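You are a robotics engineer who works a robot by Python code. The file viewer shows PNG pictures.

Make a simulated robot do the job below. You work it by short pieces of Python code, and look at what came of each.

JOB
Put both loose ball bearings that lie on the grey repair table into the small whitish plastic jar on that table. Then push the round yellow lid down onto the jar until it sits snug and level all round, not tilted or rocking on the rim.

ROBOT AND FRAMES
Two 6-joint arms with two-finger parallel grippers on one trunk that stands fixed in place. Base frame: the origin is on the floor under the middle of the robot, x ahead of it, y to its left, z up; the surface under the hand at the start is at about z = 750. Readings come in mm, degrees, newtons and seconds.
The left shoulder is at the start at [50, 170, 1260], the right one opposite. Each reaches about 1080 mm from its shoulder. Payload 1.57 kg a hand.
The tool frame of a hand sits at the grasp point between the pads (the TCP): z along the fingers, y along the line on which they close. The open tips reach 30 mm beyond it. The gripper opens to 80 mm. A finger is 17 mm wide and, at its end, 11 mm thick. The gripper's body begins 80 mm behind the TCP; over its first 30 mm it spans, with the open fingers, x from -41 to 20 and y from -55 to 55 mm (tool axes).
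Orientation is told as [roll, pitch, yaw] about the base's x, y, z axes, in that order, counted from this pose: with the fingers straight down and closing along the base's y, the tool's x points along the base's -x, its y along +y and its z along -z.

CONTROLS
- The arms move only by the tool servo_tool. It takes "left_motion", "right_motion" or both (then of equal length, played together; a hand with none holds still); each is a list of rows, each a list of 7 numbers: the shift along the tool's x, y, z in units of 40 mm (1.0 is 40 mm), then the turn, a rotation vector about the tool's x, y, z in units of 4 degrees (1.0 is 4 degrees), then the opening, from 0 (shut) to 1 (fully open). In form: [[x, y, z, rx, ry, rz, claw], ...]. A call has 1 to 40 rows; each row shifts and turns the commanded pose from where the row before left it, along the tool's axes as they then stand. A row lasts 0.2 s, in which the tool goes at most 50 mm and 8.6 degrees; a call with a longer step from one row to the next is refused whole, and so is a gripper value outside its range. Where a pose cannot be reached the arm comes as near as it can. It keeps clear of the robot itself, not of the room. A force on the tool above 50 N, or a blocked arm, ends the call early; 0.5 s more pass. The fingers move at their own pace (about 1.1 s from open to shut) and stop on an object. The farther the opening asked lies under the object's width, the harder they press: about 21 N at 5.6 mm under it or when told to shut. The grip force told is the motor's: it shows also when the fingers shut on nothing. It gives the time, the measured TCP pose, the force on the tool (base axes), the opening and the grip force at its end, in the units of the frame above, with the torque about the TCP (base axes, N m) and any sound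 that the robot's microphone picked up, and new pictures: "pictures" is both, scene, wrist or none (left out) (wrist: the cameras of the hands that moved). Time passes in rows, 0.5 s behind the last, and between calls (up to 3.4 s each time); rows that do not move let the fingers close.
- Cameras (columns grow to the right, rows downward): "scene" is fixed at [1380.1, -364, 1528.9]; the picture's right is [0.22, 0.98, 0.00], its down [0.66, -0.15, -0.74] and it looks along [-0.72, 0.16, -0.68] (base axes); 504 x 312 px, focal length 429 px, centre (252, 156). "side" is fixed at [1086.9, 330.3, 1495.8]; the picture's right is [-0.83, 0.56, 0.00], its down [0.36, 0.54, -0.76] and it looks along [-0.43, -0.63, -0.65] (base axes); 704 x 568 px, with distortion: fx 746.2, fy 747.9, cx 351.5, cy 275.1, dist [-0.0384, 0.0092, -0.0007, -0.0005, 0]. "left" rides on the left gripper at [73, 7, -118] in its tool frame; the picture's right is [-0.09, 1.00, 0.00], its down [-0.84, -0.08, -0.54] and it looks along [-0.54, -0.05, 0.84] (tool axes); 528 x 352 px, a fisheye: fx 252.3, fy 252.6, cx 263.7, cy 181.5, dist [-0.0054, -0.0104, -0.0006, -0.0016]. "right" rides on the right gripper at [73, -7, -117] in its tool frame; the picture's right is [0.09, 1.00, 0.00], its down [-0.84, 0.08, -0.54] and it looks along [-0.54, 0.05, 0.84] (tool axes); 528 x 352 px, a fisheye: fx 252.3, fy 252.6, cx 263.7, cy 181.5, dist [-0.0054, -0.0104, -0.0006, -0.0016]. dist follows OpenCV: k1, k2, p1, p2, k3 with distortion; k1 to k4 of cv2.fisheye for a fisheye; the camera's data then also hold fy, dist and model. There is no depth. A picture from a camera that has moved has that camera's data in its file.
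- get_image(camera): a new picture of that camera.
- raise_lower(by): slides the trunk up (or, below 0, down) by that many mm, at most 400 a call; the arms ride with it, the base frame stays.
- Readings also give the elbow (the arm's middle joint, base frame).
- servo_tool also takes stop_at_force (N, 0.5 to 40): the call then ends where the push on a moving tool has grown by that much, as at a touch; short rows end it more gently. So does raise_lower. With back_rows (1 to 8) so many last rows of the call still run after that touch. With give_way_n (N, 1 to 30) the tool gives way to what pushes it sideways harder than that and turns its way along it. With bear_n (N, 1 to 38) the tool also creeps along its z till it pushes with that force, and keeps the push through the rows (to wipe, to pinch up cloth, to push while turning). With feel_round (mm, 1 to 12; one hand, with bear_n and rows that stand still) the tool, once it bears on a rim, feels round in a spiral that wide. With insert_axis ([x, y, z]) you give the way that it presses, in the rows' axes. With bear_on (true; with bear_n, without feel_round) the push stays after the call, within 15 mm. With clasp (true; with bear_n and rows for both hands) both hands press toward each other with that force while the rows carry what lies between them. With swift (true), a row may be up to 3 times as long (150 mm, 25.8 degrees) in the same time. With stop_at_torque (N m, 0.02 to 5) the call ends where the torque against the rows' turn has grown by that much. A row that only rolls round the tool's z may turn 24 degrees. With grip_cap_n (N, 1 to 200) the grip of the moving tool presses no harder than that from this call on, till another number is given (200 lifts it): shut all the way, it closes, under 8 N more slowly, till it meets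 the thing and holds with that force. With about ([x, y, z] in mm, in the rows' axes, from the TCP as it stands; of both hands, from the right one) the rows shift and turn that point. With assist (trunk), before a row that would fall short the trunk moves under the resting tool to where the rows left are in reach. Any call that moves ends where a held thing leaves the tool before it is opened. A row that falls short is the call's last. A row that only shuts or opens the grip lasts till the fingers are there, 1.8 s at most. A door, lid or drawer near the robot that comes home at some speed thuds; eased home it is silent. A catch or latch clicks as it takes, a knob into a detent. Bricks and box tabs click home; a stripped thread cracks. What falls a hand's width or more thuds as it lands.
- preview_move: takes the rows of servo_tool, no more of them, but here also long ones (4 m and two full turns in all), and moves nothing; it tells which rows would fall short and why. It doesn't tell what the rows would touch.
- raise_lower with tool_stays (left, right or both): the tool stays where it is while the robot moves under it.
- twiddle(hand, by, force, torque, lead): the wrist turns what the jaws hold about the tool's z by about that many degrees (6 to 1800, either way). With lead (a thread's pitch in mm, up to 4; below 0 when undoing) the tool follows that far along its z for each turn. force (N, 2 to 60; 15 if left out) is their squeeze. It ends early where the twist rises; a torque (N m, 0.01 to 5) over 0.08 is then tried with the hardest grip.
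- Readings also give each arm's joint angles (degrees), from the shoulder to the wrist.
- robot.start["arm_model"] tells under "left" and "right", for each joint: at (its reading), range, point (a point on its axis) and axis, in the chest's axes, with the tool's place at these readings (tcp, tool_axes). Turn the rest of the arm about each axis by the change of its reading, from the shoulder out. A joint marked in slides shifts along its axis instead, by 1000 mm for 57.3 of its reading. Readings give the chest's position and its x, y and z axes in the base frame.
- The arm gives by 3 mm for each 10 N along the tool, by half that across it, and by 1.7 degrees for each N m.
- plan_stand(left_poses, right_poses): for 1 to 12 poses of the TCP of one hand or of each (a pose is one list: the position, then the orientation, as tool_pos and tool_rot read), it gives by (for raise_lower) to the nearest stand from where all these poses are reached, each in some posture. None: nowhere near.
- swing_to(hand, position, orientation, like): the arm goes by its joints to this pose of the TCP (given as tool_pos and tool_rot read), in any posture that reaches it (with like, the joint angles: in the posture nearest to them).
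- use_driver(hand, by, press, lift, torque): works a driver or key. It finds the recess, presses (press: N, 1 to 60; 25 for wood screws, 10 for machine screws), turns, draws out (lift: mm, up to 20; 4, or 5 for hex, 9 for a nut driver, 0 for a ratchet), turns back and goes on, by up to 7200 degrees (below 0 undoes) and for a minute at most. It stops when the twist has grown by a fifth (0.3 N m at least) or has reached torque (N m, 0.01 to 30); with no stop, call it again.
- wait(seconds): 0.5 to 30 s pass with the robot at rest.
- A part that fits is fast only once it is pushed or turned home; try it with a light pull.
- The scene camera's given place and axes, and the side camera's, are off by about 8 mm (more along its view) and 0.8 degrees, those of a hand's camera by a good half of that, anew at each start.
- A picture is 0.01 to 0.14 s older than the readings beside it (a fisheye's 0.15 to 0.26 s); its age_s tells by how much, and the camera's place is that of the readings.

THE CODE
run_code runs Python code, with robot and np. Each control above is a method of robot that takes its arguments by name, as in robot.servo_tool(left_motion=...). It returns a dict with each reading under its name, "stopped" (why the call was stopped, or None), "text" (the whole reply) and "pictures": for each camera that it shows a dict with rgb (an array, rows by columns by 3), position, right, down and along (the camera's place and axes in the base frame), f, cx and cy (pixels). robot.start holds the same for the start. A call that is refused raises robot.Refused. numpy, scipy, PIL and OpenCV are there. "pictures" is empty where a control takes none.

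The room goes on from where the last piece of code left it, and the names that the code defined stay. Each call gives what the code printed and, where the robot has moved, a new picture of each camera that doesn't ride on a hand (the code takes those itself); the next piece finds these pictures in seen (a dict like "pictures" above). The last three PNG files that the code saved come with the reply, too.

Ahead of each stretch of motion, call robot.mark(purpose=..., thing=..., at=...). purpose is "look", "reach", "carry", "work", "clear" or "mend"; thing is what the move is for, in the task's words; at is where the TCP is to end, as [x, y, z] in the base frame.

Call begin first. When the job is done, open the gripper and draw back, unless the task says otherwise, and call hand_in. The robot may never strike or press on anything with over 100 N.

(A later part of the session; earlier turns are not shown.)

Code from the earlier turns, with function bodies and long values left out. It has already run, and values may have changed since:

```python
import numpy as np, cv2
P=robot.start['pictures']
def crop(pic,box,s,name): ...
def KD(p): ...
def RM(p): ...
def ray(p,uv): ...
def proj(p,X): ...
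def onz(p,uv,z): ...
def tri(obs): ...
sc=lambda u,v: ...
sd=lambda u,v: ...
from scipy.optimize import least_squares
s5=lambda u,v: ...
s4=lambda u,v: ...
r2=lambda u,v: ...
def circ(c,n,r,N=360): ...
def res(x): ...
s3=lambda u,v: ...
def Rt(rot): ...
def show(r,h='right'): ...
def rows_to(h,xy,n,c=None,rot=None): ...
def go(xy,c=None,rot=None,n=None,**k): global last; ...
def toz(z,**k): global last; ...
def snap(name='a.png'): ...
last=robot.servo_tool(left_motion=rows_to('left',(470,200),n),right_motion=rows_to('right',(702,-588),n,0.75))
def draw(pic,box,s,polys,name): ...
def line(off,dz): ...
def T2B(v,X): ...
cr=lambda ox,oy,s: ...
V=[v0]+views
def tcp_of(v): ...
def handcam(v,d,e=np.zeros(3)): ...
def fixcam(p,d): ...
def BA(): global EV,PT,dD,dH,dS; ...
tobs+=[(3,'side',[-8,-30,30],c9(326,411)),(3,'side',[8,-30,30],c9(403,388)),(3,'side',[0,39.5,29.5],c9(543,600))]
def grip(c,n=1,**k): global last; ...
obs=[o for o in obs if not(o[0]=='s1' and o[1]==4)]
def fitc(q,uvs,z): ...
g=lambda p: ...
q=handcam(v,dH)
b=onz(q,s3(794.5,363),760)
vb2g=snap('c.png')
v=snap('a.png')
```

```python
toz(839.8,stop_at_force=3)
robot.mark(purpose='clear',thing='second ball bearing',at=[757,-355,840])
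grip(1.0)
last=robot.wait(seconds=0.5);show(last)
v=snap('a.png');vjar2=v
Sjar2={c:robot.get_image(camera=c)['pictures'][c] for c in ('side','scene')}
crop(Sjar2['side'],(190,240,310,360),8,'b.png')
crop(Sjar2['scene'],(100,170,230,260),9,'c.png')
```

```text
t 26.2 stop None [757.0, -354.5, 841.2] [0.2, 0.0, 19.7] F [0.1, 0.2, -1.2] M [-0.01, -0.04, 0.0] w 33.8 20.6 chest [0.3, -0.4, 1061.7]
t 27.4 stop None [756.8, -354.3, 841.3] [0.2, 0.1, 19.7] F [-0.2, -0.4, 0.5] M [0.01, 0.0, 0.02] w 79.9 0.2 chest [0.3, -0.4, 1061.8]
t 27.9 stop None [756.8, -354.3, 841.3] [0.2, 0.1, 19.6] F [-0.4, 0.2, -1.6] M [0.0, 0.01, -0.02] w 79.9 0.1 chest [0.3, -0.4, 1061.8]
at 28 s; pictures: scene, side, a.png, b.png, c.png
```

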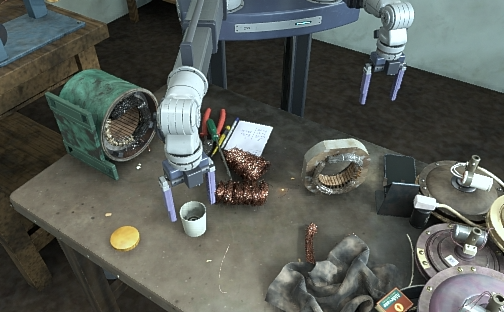

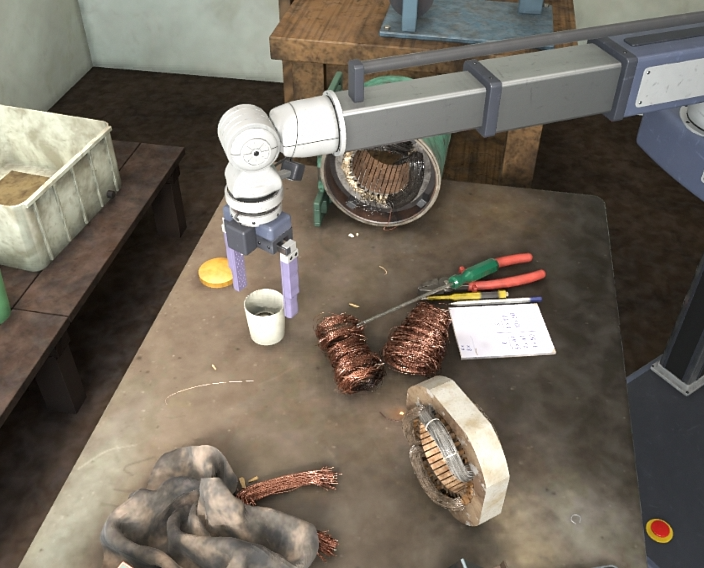

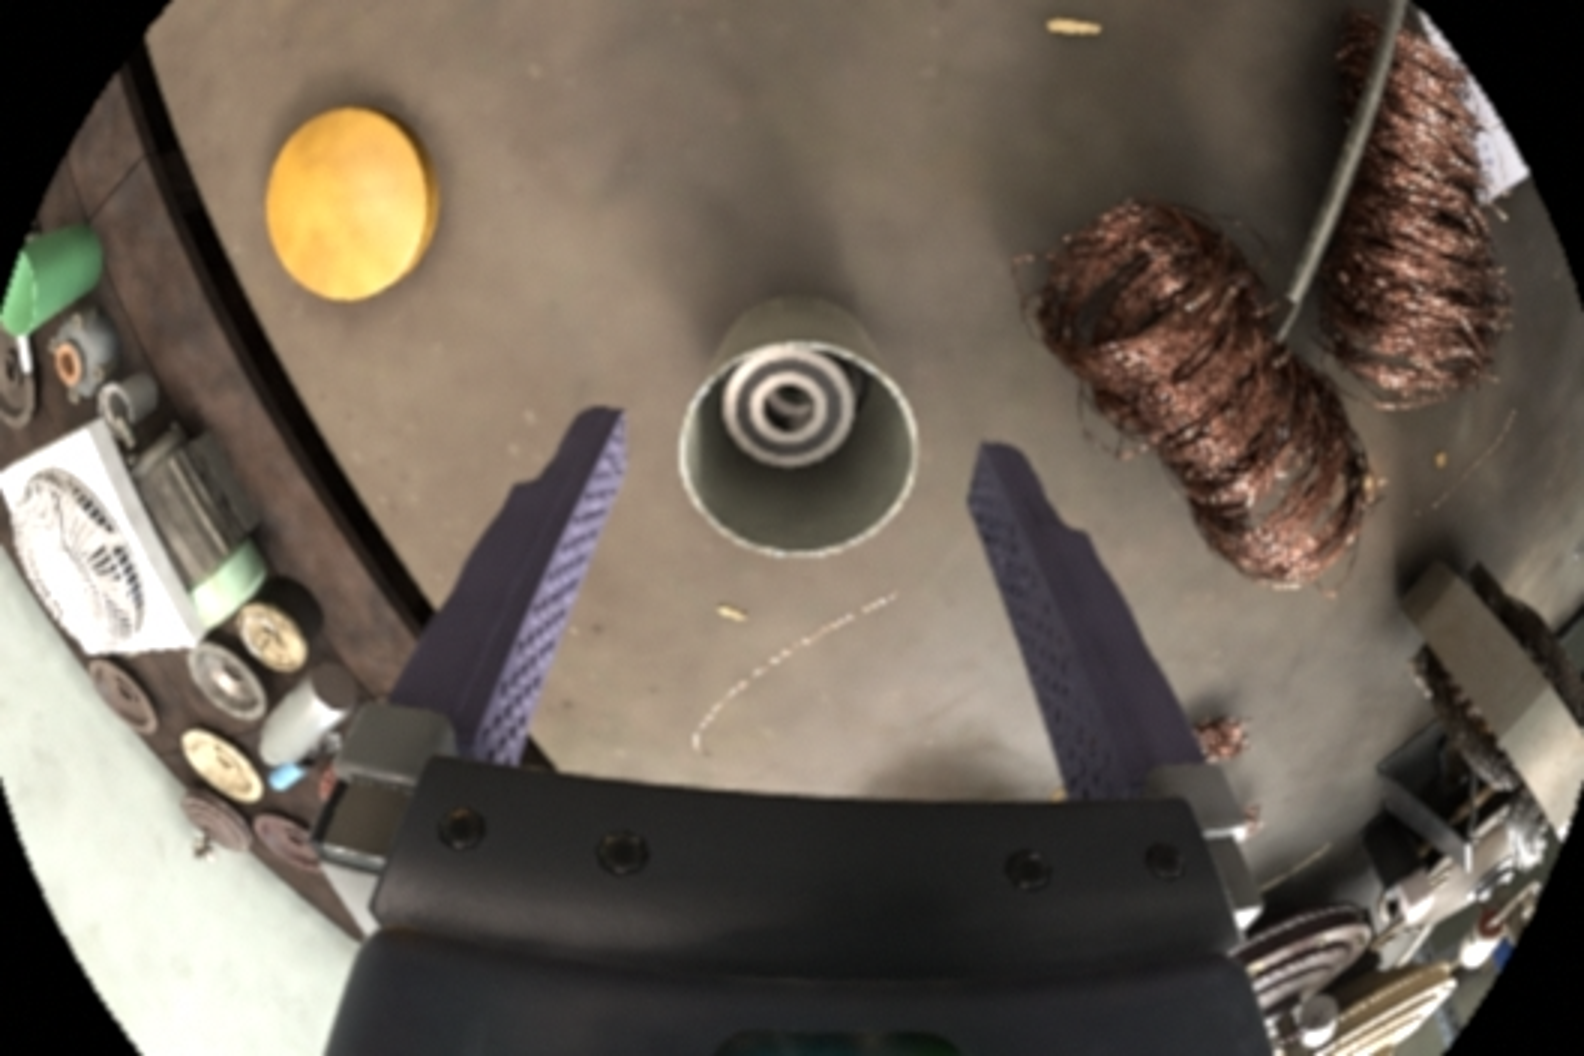

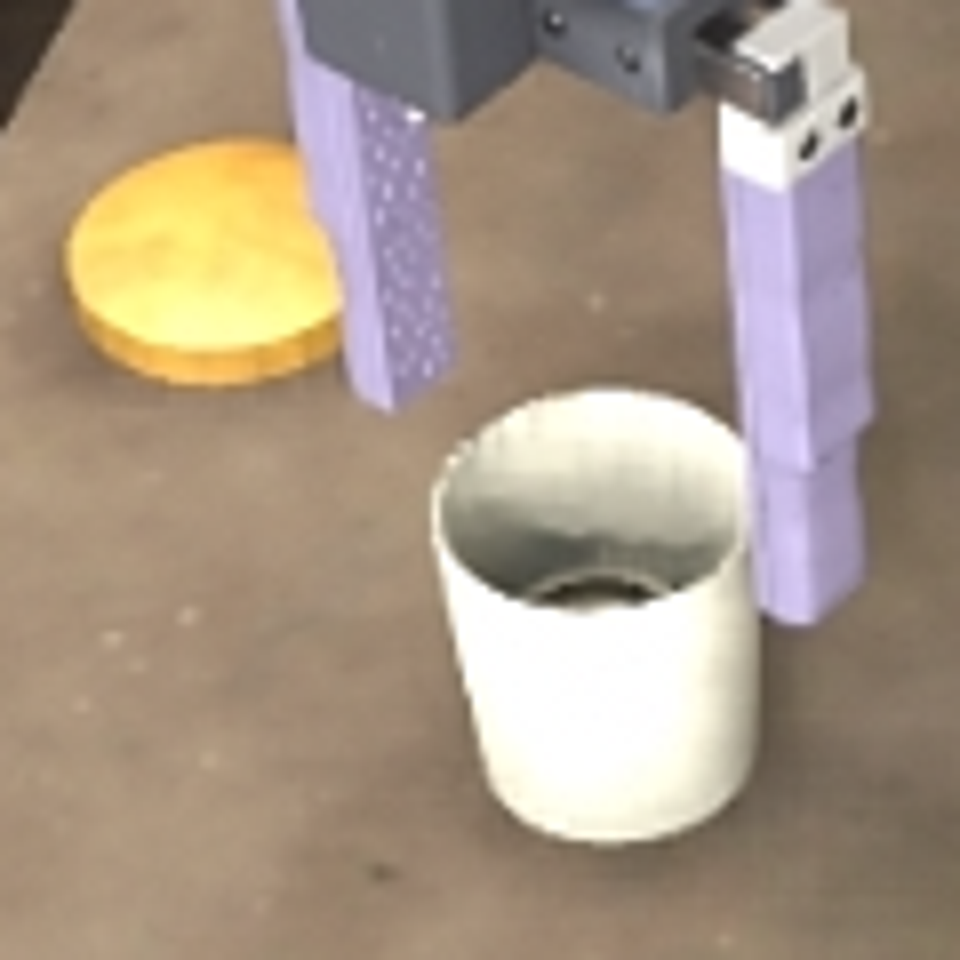

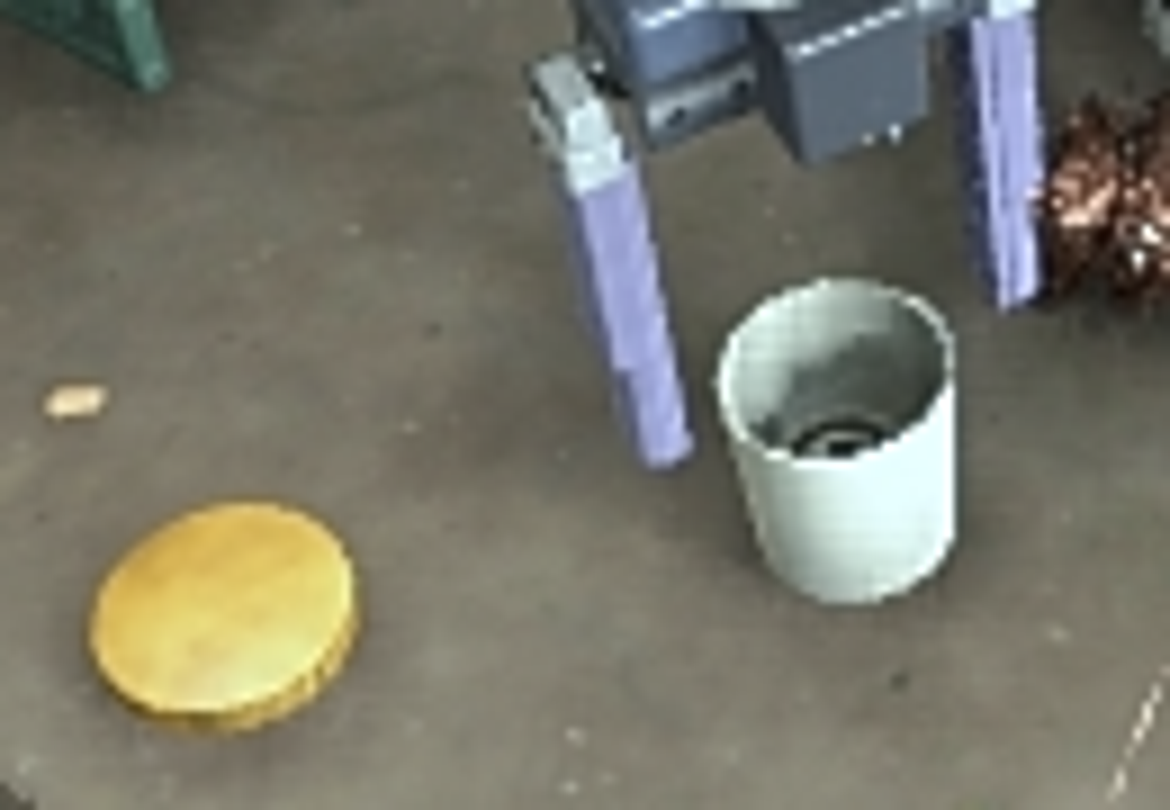

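```python
from scipy.ndimage import map_coordinates,gaussian_filter1d
def edgepts(q,img,c,r,mode,span=3.5,N=72,thr=0):
    out=[];rs=np.linspace(r-span,r+span,71)
    for a in np.linspace(0,2*np.pi,N,endpoint=False):
        X=np.array(c)+np.outer(rs,[np.cos(a),np.sin(a),0]);uv=proj(q,X)
        pr=map_coordinates(img,[uv[:,1],uv[:,0]],order=3,mode='nearest')
        sc_=-gaussian_filter1d(pr,4,order=2,mode='nearest') if mode=='ridge' else -gaussian_filter1d(pr,2,order=1,mode='nearest')
        i=np.argmax(sc_[8:-8])+8
        if 8<i<62 and sc_[i]>thr: out.append(uv[i])
    return np.array(out)
def fitr(q,uvs,z):
    X=onz(q,uvs,z)[:,:2];f=least_squares(lambda x:np.linalg.norm(X-x[:2],axis=1)-x[2],[*X.mean(0),28],loss='cauchy',f_scale=.2);return f.x,np.median(np.abs(f.fun))
def yel(p):
    a=p['rgb'].astype(float);return a[...,0]
V.append(vb2g);V.append(vjar2)   # 9, 10
cen={}
for i in (7,8,9,10):
    q=handcam(V[i],dH);c=np.array([758.4,-353.7,807.5]);r=27.5
    for it in range(3):
        U=edgepts(q,g(V[i]),c,r,'ridge',span=6 if it==0 else 3.5);x,e=fitr(q,U,c[2]);c[:2]=x[:2];r=x[2]
    print('jar',i,q['t'].round(1),x.round(2),round(e,2),len(U));cen[('jar',i)]=proj(q,c)[0]
    if i==10: Ujar=U
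for i in (1,7,10):
    q=handcam(V[i],dH);c=np.array([758.4,-505.3,757.5]);r=31
    for it in range(3):
        U=edgepts(q,g(V[i]),c,r,'edge',span=5 if it==0 else 3.);x,e=fitr(q,U,c[2]);c[:2]=x[:2];r=x[2]
    print('lid',i,x.round(2),round(e,2),len(U));cen[('lid',i)]=proj(q,c)[0]
SC,SD=fixcam(P['scene'],dS),fixcam(P['side'],dD)
for nm,q in (('scene',SC),('side',SD)):
    c=np.array([758.4,-505.3,757.5]);r=31
    for it in range(3):
        U=edgepts(q,g(P[nm]),c,r,'edge',span=4);x,e=fitr(q,U,c[2]);c[:2]=x[:2];r=x[2]
    print('lid',nm,x.round(2),round(e,2),len(U));cen[('lid',nm)]=proj(q,c)[0]
obs=[o for o in obs if (o[0],o[1]) not in cen and o[1] not in (5,6) and not(o[0]=='b1n' and o[1]==3) and not (o[0]=='chip2' and o[1]=='side')]+[(k,c,tuple(uv)) for (k,c),uv in cen.items()]
obs+=[('chip3',9,s3(1187,578)),('chip3',8,s3(1108,468)),('chip3',7,s3(733,608)),('chip3',10,s3(731,612)),('chip3','scene',sc(893,486)),('chip2',10,s3(1073,27))]
c8=cr(190,240,8);c9b=cr(100,170,9)
tobs+=[(10,'side',[-8,-40,30],c8(392,413)),(10,'side',[-7,49.5,29.5],c8(808,628)),(10,'scene',[-8,-45,30],c9b(667,466)),(10,'scene',[-8,45,30],c9b(1020,305)),
       (10,10,[8,-40,30],s3(625,408)),(10,10,[8,40,30],s3(983,442)),(10,10,[-8,40,30],s3(966,499))]
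s=BA();print(EV.round(1))
for o,r in zip(obs,s.fun[:2*len(obs)].reshape(-1,2)):
    if np.abs(r).max()>1.8: print(o[:2],r.round(1))
print(s.fun[2*len(obs):2*len(obs)+2*len(tobs)].reshape(-1,2).round(1).tolist())
```

```text
jar 7 [ 757.9 -355.6  840.4] [ 758.33 -355.81   27.45] 0.1 72
jar 8 [ 864.4 -452.4  850.8] [ 759.54 -353.69   27.53] 0.1 72
jar 9 [ 864.1 -452.6  784.9] [ 759.05 -351.13   28.01] 0.11 72
jar 10 [ 756.9 -354.7  841.1] [ 759.25 -354.47   27.57] 0.1 72
lid 1 [ 758.92 -505.11   30.7 ] 0.11 72
lid 7 [ 757.38 -507.78   30.55] 0.09 72
lid 10 [ 758.05 -506.95   30.67] 0.09 71
lid scene [ 757.73 -505.68   30.66] 0.2 71
lid side [ 758.3  -506.17   30.7 ] 0.16 72
rms 0.77 max 2.6 
H [ 3.07 -3.28 -7.69 -0.05 -0.48 -0.17] [0.42 0.43 0.59 0.11 0.1  0.09] 
S [-13.92   0.66 -10.74   0.34  -0.13  -0.03] 
D [-2.94 -3.5  -1.63  0.33  0.13 -0.19]
b1 [ 702.6 -587.   760.3] [0.5 0.6 0.9]
b1n [ 632.4 -593.8  759.8] [0.6 0.5 0.9]
b2 [ 863.6 -454.2  759.4] [0.6 0.5 0.8]
chip [ 679.3 -544.   751.3] [0.5 0.5 0.7]
chip2 [ 628.1 -332.   753.3] [0.5 0.6 0.9]
chip3 [ 851.  -337.1  751. ] [0.7 0.6 0.9]
jar [ 758.9 -354.5  807.6] [0.5 0.5 0.7]
lid [ 758.2 -505.8  758.3] [0.5 0.6 0.8]
s1 [ 653.6 -623.7  749.9] [0.5 0.6 1. ]
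s2 [ 632.7 -603.9  750.2] [0.6 0.6 1. ]
[[ 0.1  0.   0.1]
 [-0.2 -0.1 -0.1]
 [ 0.7  0.6 -0.1]
 [ 0.1 -0.1  0.4]
 [ 0.3 -0.2  0. ]
 [-0.   0.  -0. ]
 [-0.   0.  -0. ]
 [ 0.4  1.2  0.6]
 [-1.1 -0.2  0. ]
 [-0.9 -1.  -0.5]
 [-0.   0.1 -0.3]]
('jar', 0) [0.6 2.4]
('jar', 3) [-1.4  2.2]
[[2.4, -0.2], [0.7, 1.2], [-1.2, -1.1], [-1.9, -0.3], [-0.1, 0.1], [0.2, -0.0], [-0.1, -1.2], [1.2, -0.4], [-0.3, -0.1], [0.9, 0.4], [-0.5, -0.3], [0.5, 0.2], [-0.3, -0.3], [-0.2, 0.9], [-0.0, -0.2], [-0.4, -1.2], [1.4, 0.1], [-0.7, -1.4], [1.2, -1.3], [-0.8, -0.5], [2.4, 1.0], [-2.2, -1.0], [-0.5, 0.6]]
at 28 s; pictures: none, as the robot has not moved
```

```python
robot.mark(purpose='reach',thing='round yellow lid',at=[758.2,-506,781.5])
toz(852)
go((758.2,-506.2))
v=snap('a.png')
def lidfit(v,z,c0,thr=0.3):
    q=handcam(v,dH);c=np.array([c0[0],c0[1],z]);r=30.7
    a=v['rgb'].astype(float);img=a[...,0]
    for it in range(3):
        U=edgepts(q,img,c,r,'edge',span=6 if it==0 else 2.5,thr=thr);x,e=fitr(q,U,z);c[:2]=x[:2];r=x[2]
    return c,r,e,q
c,r,e,q=lidfit(v,758.3,(758.2,-506));print(c,r,e,q['R'].T@(c-q['t']))
if np.linalg.norm((c-q['t'])[:2])<3.5 and e<.4:
    toz(793)
    last=robot.wait(seconds=0.5)
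    v=snap('a.png')
    c,r,e,q=lidfit(v,758.3,(758.2,-506));print(c,r,e,q['t'],q['R'].T@(c-q['t']))
```

```text
t 28.6 stop None [757.2, -353.9, 851.5] [0.2, 0.1, 19.6] F [-0.1, -0.2, 0.9] M [0.02, 0.02, -0.01] w 79.9 0.0 chest [0.5, -0.6, 1071.0]
t 30.6 stop None [759.6, -507.0, 850.2] [0.3, 0.1, 19.6] F [-1.0, 0.2, 0.6] M [0.03, -0.02, 0.02] w 79.9 0.1 chest [0.6, -0.9, 1070.5]
[ 759.23931143 -507.86340801  758.3       ] 30.459505441315823 0.07295833923905448 [ 0.51321315 -1.41768044 92.48014281]
t 31.9 stop None [759.4, -507.1, 793.2] [0.2, 0.1, 19.7] F [-0.9, -0.7, -0.1] M [-0.01, 0.03, -0.01] w 79.9 0.1 chest [-0.1, -0.4, 1013.3]
[ 758.65125719 -507.03045491  758.3       ] 30.418648167972712 0.07145205950010336 [ 759.16592054 -507.19030255  793.37309154] [ 0.39201331  0.18652625 35.07454509]
at 32 s; pictures: scene, side, a.png
```

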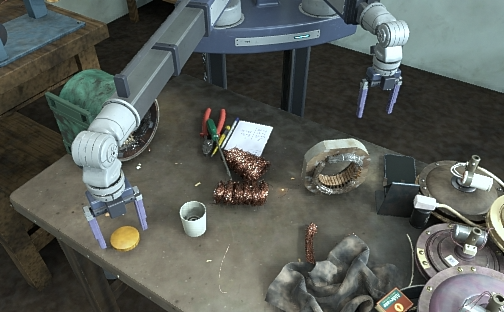

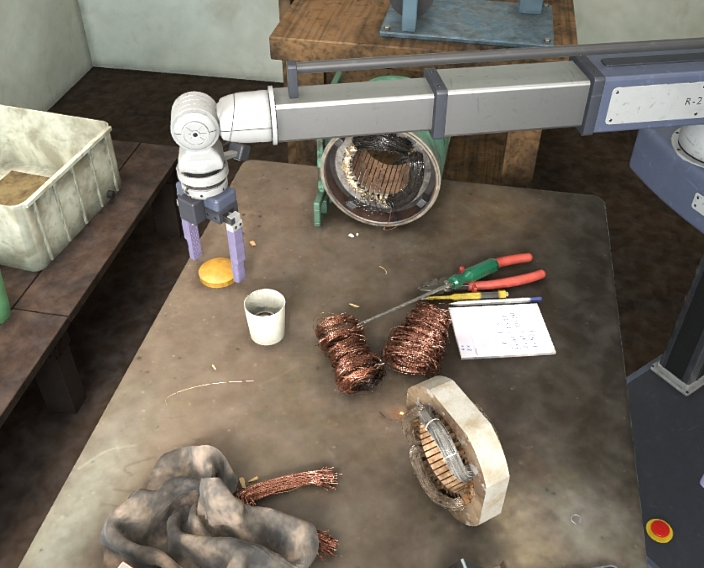

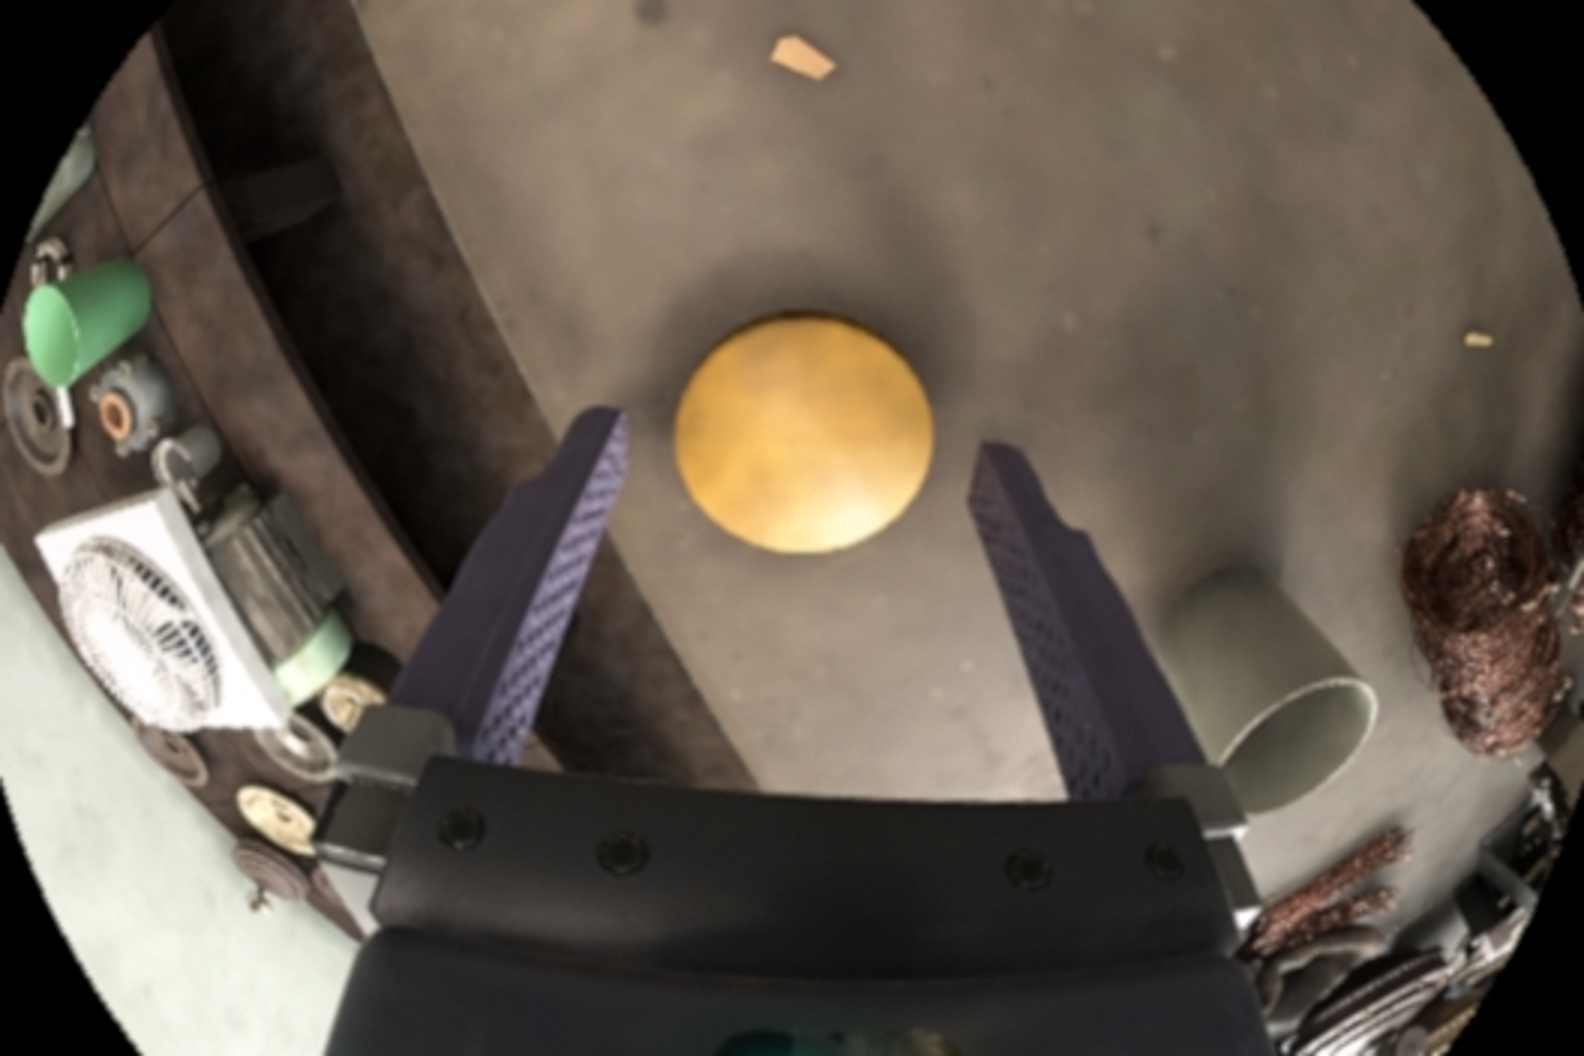

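```python
toz(781,stop_at_force=2.5)
v=snap('a.png');c,r,e,q=lidfit(v,758.3,(758.6,-507));print(c,r,e,q['R'].T@(c-q['t']))
if last['stopped'] is None and np.linalg.norm((c-q['t'])[:2])<2.5 and e<.4:
    grip(0.6);print(last['right_mean force'])
v=snap('a.png');vlidg=v
c,r,e,q=lidfit(v,758.3,(758.6,-507));print(c,r,e,q['t'],q['R'].T@(c-q['t']))
Slid={k:robot.get_image(camera=k)['pictures'][k] for k in ('side','scene')}
crop(Slid['side'],(170,215,270,315),9,'b.png');crop(Slid['scene'],(90,200,165,275),12,'c.png')
```

```text
t 34.0 stop None [758.8, -505.6, 781.4] [0.2, 0.1, 19.7] F [-0.5, 0.1, 0.3] M [0.01, 0.01, -0.04] w 79.9 0.1 chest [0.0, 0.8, 1002.6]
[ 758.56242293 -506.48433239  758.3       ] 30.4457757758753 0.0695623696314076 [ 0.63485775 -0.12110696 23.65843925]
t 35.4 stop None [758.4, -506.1, 780.9] [0.3, 0.1, 19.7] F [-0.9, -0.6, 0.7] M [0.01, 0.04, 0.03] w 62.5 21.4 chest [1.7, -1.2, 1001.9]
[-0.21, -0.15, 0.44]
[ 758.7018801  -507.00476984  758.3       ] 30.450000326234523 0.07917949527400481 [ 758.7581107  -506.64095067  781.46008813] [ 0.17159124 -0.43531723 23.15828715]
at 35 s; pictures: scene, side, a.png, b.png, c.png
```

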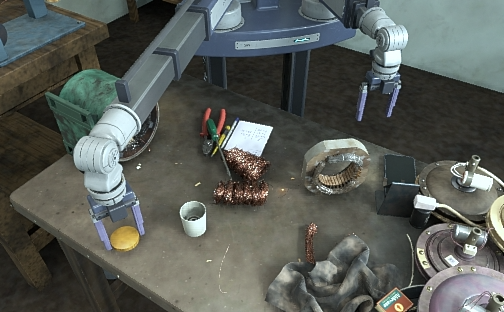

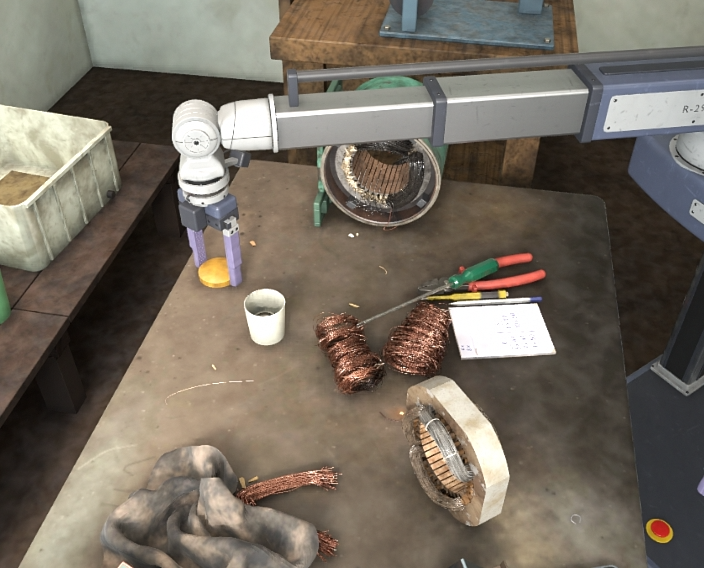

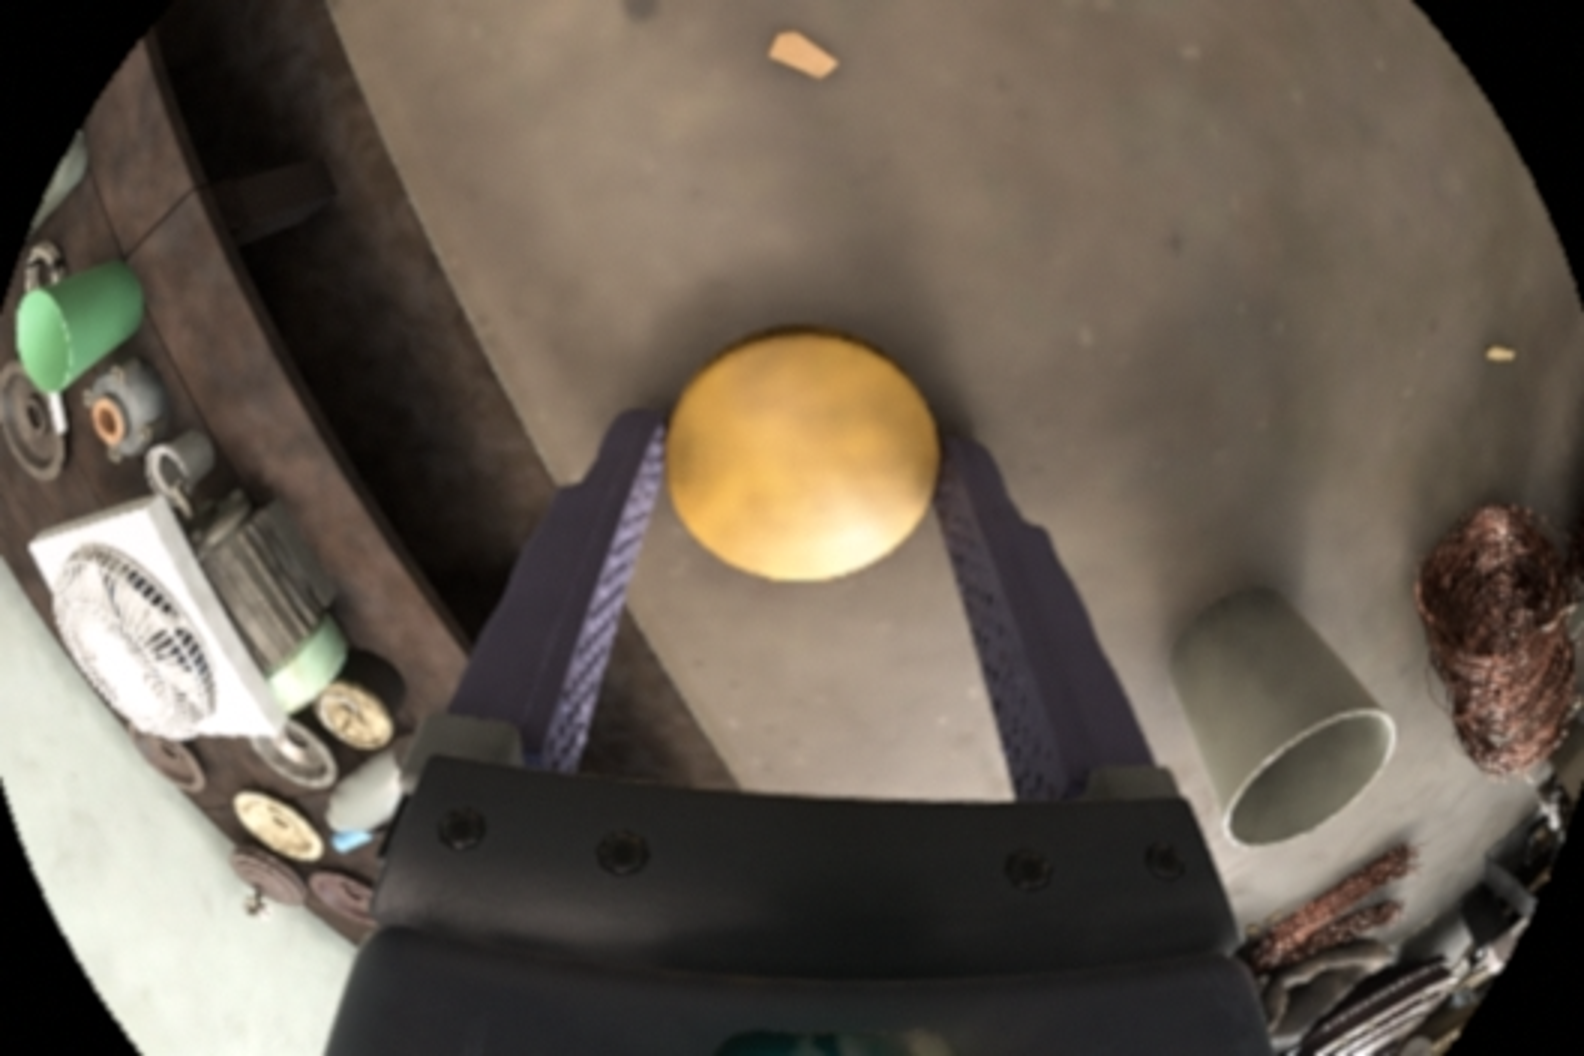

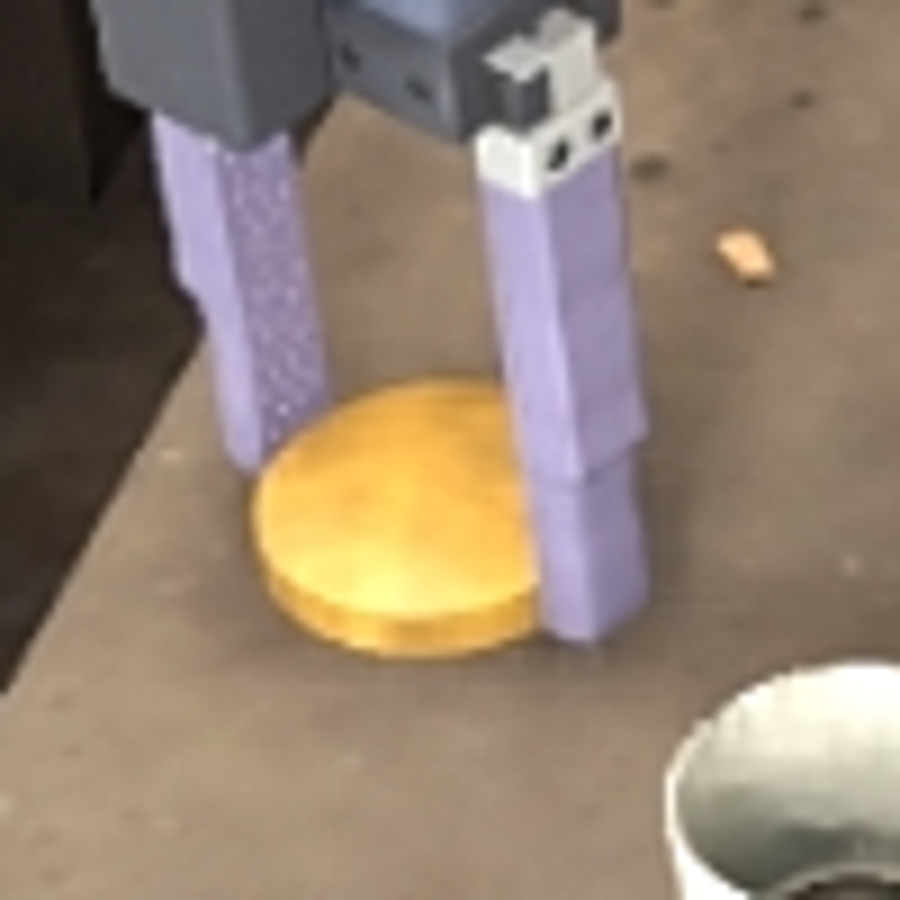

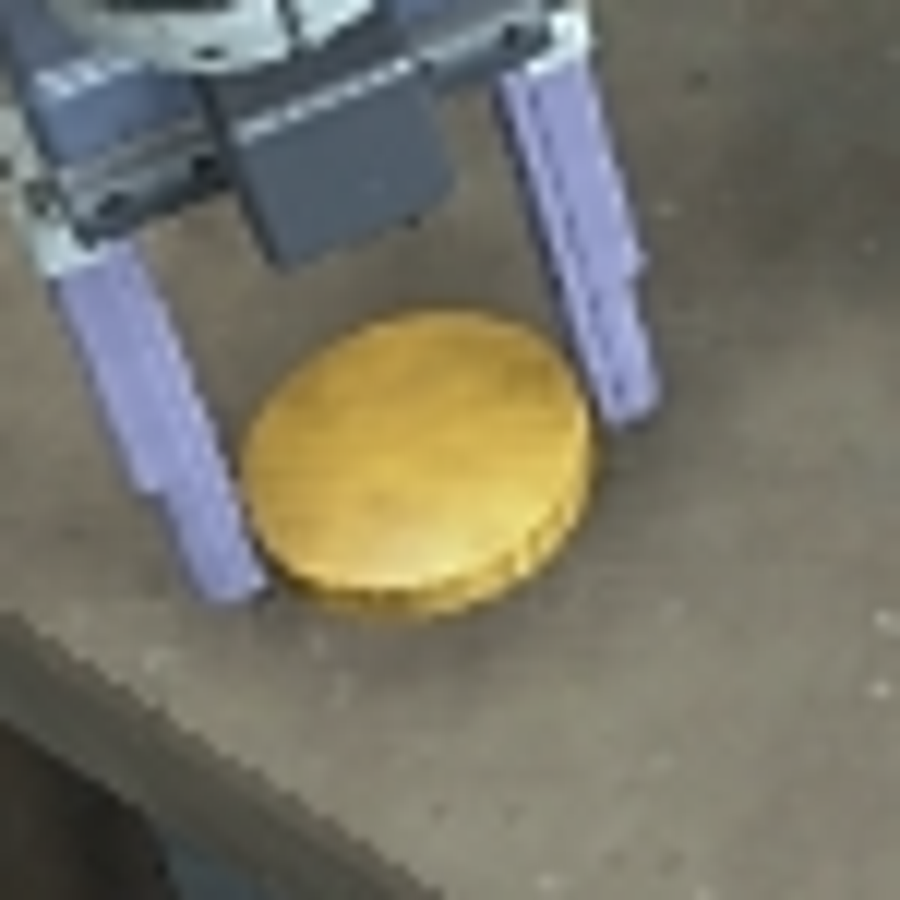

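```python
robot.mark(purpose='carry',thing='round yellow lid',at=[759,-354.5,838])
toz(849)
if last['stopped'] is None and last['right_width']>58:
    go((759.0,-354.5))
last=robot.wait(seconds=0.5);show(last);print(last['right_mean force'])
v=snap('a.png');vl1=v
c,r,e,q=lidfit(v,handcam(v,dH)['t'][2]-23.2,(759,-354.5));print(c,r,e,q['t'],q['R'].T@(c-q['t']))
Sl1={k:robot.get_image(camera=k)['pictures'][k] for k in ('side','scene')}
crop(Sl1['side'],(215,250,315,350),9,'b.png');crop(Sl1['scene'],(155,170,230,245),12,'c.png')
```

```text
t 36.8 stop None [758.2, -507.2, 849.0] [0.2, 0.1, 19.6] F [-0.3, -0.5, -0.5] M [0.0, 0.02, 0.01] w 62.5 21.2 chest [-0.0, 0.1, 1069.4]
t 38.7 stop None [757.9, -355.4, 849.6] [0.2, 0.1, 19.6] F [-0.5, -0.6, -0.5] M [0.03, -0.04, 0.04] w 62.5 20.5 chest [-0.1, 0.4, 1069.5]
t 39.2 stop None [757.9, -355.7, 849.6] [0.3, 0.1, 19.7] F [-0.1, 0.9, 0.2] M [-0.02, 0.01, 0.01] w 62.5 21.0 chest [-0.1, 0.4, 1069.5]
[0.26, 0.02, -0.24]
[ 757.80226758 -355.12480704  826.43636357] 30.342733572957613 0.07842809669521955 [ 757.7486468  -354.85382581  849.63636357] [ 2.06899814e-02 -3.98379755e-01  2.31982148e+01]
at 39 s; pictures: scene, side, a.png, b.png, c.png
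```

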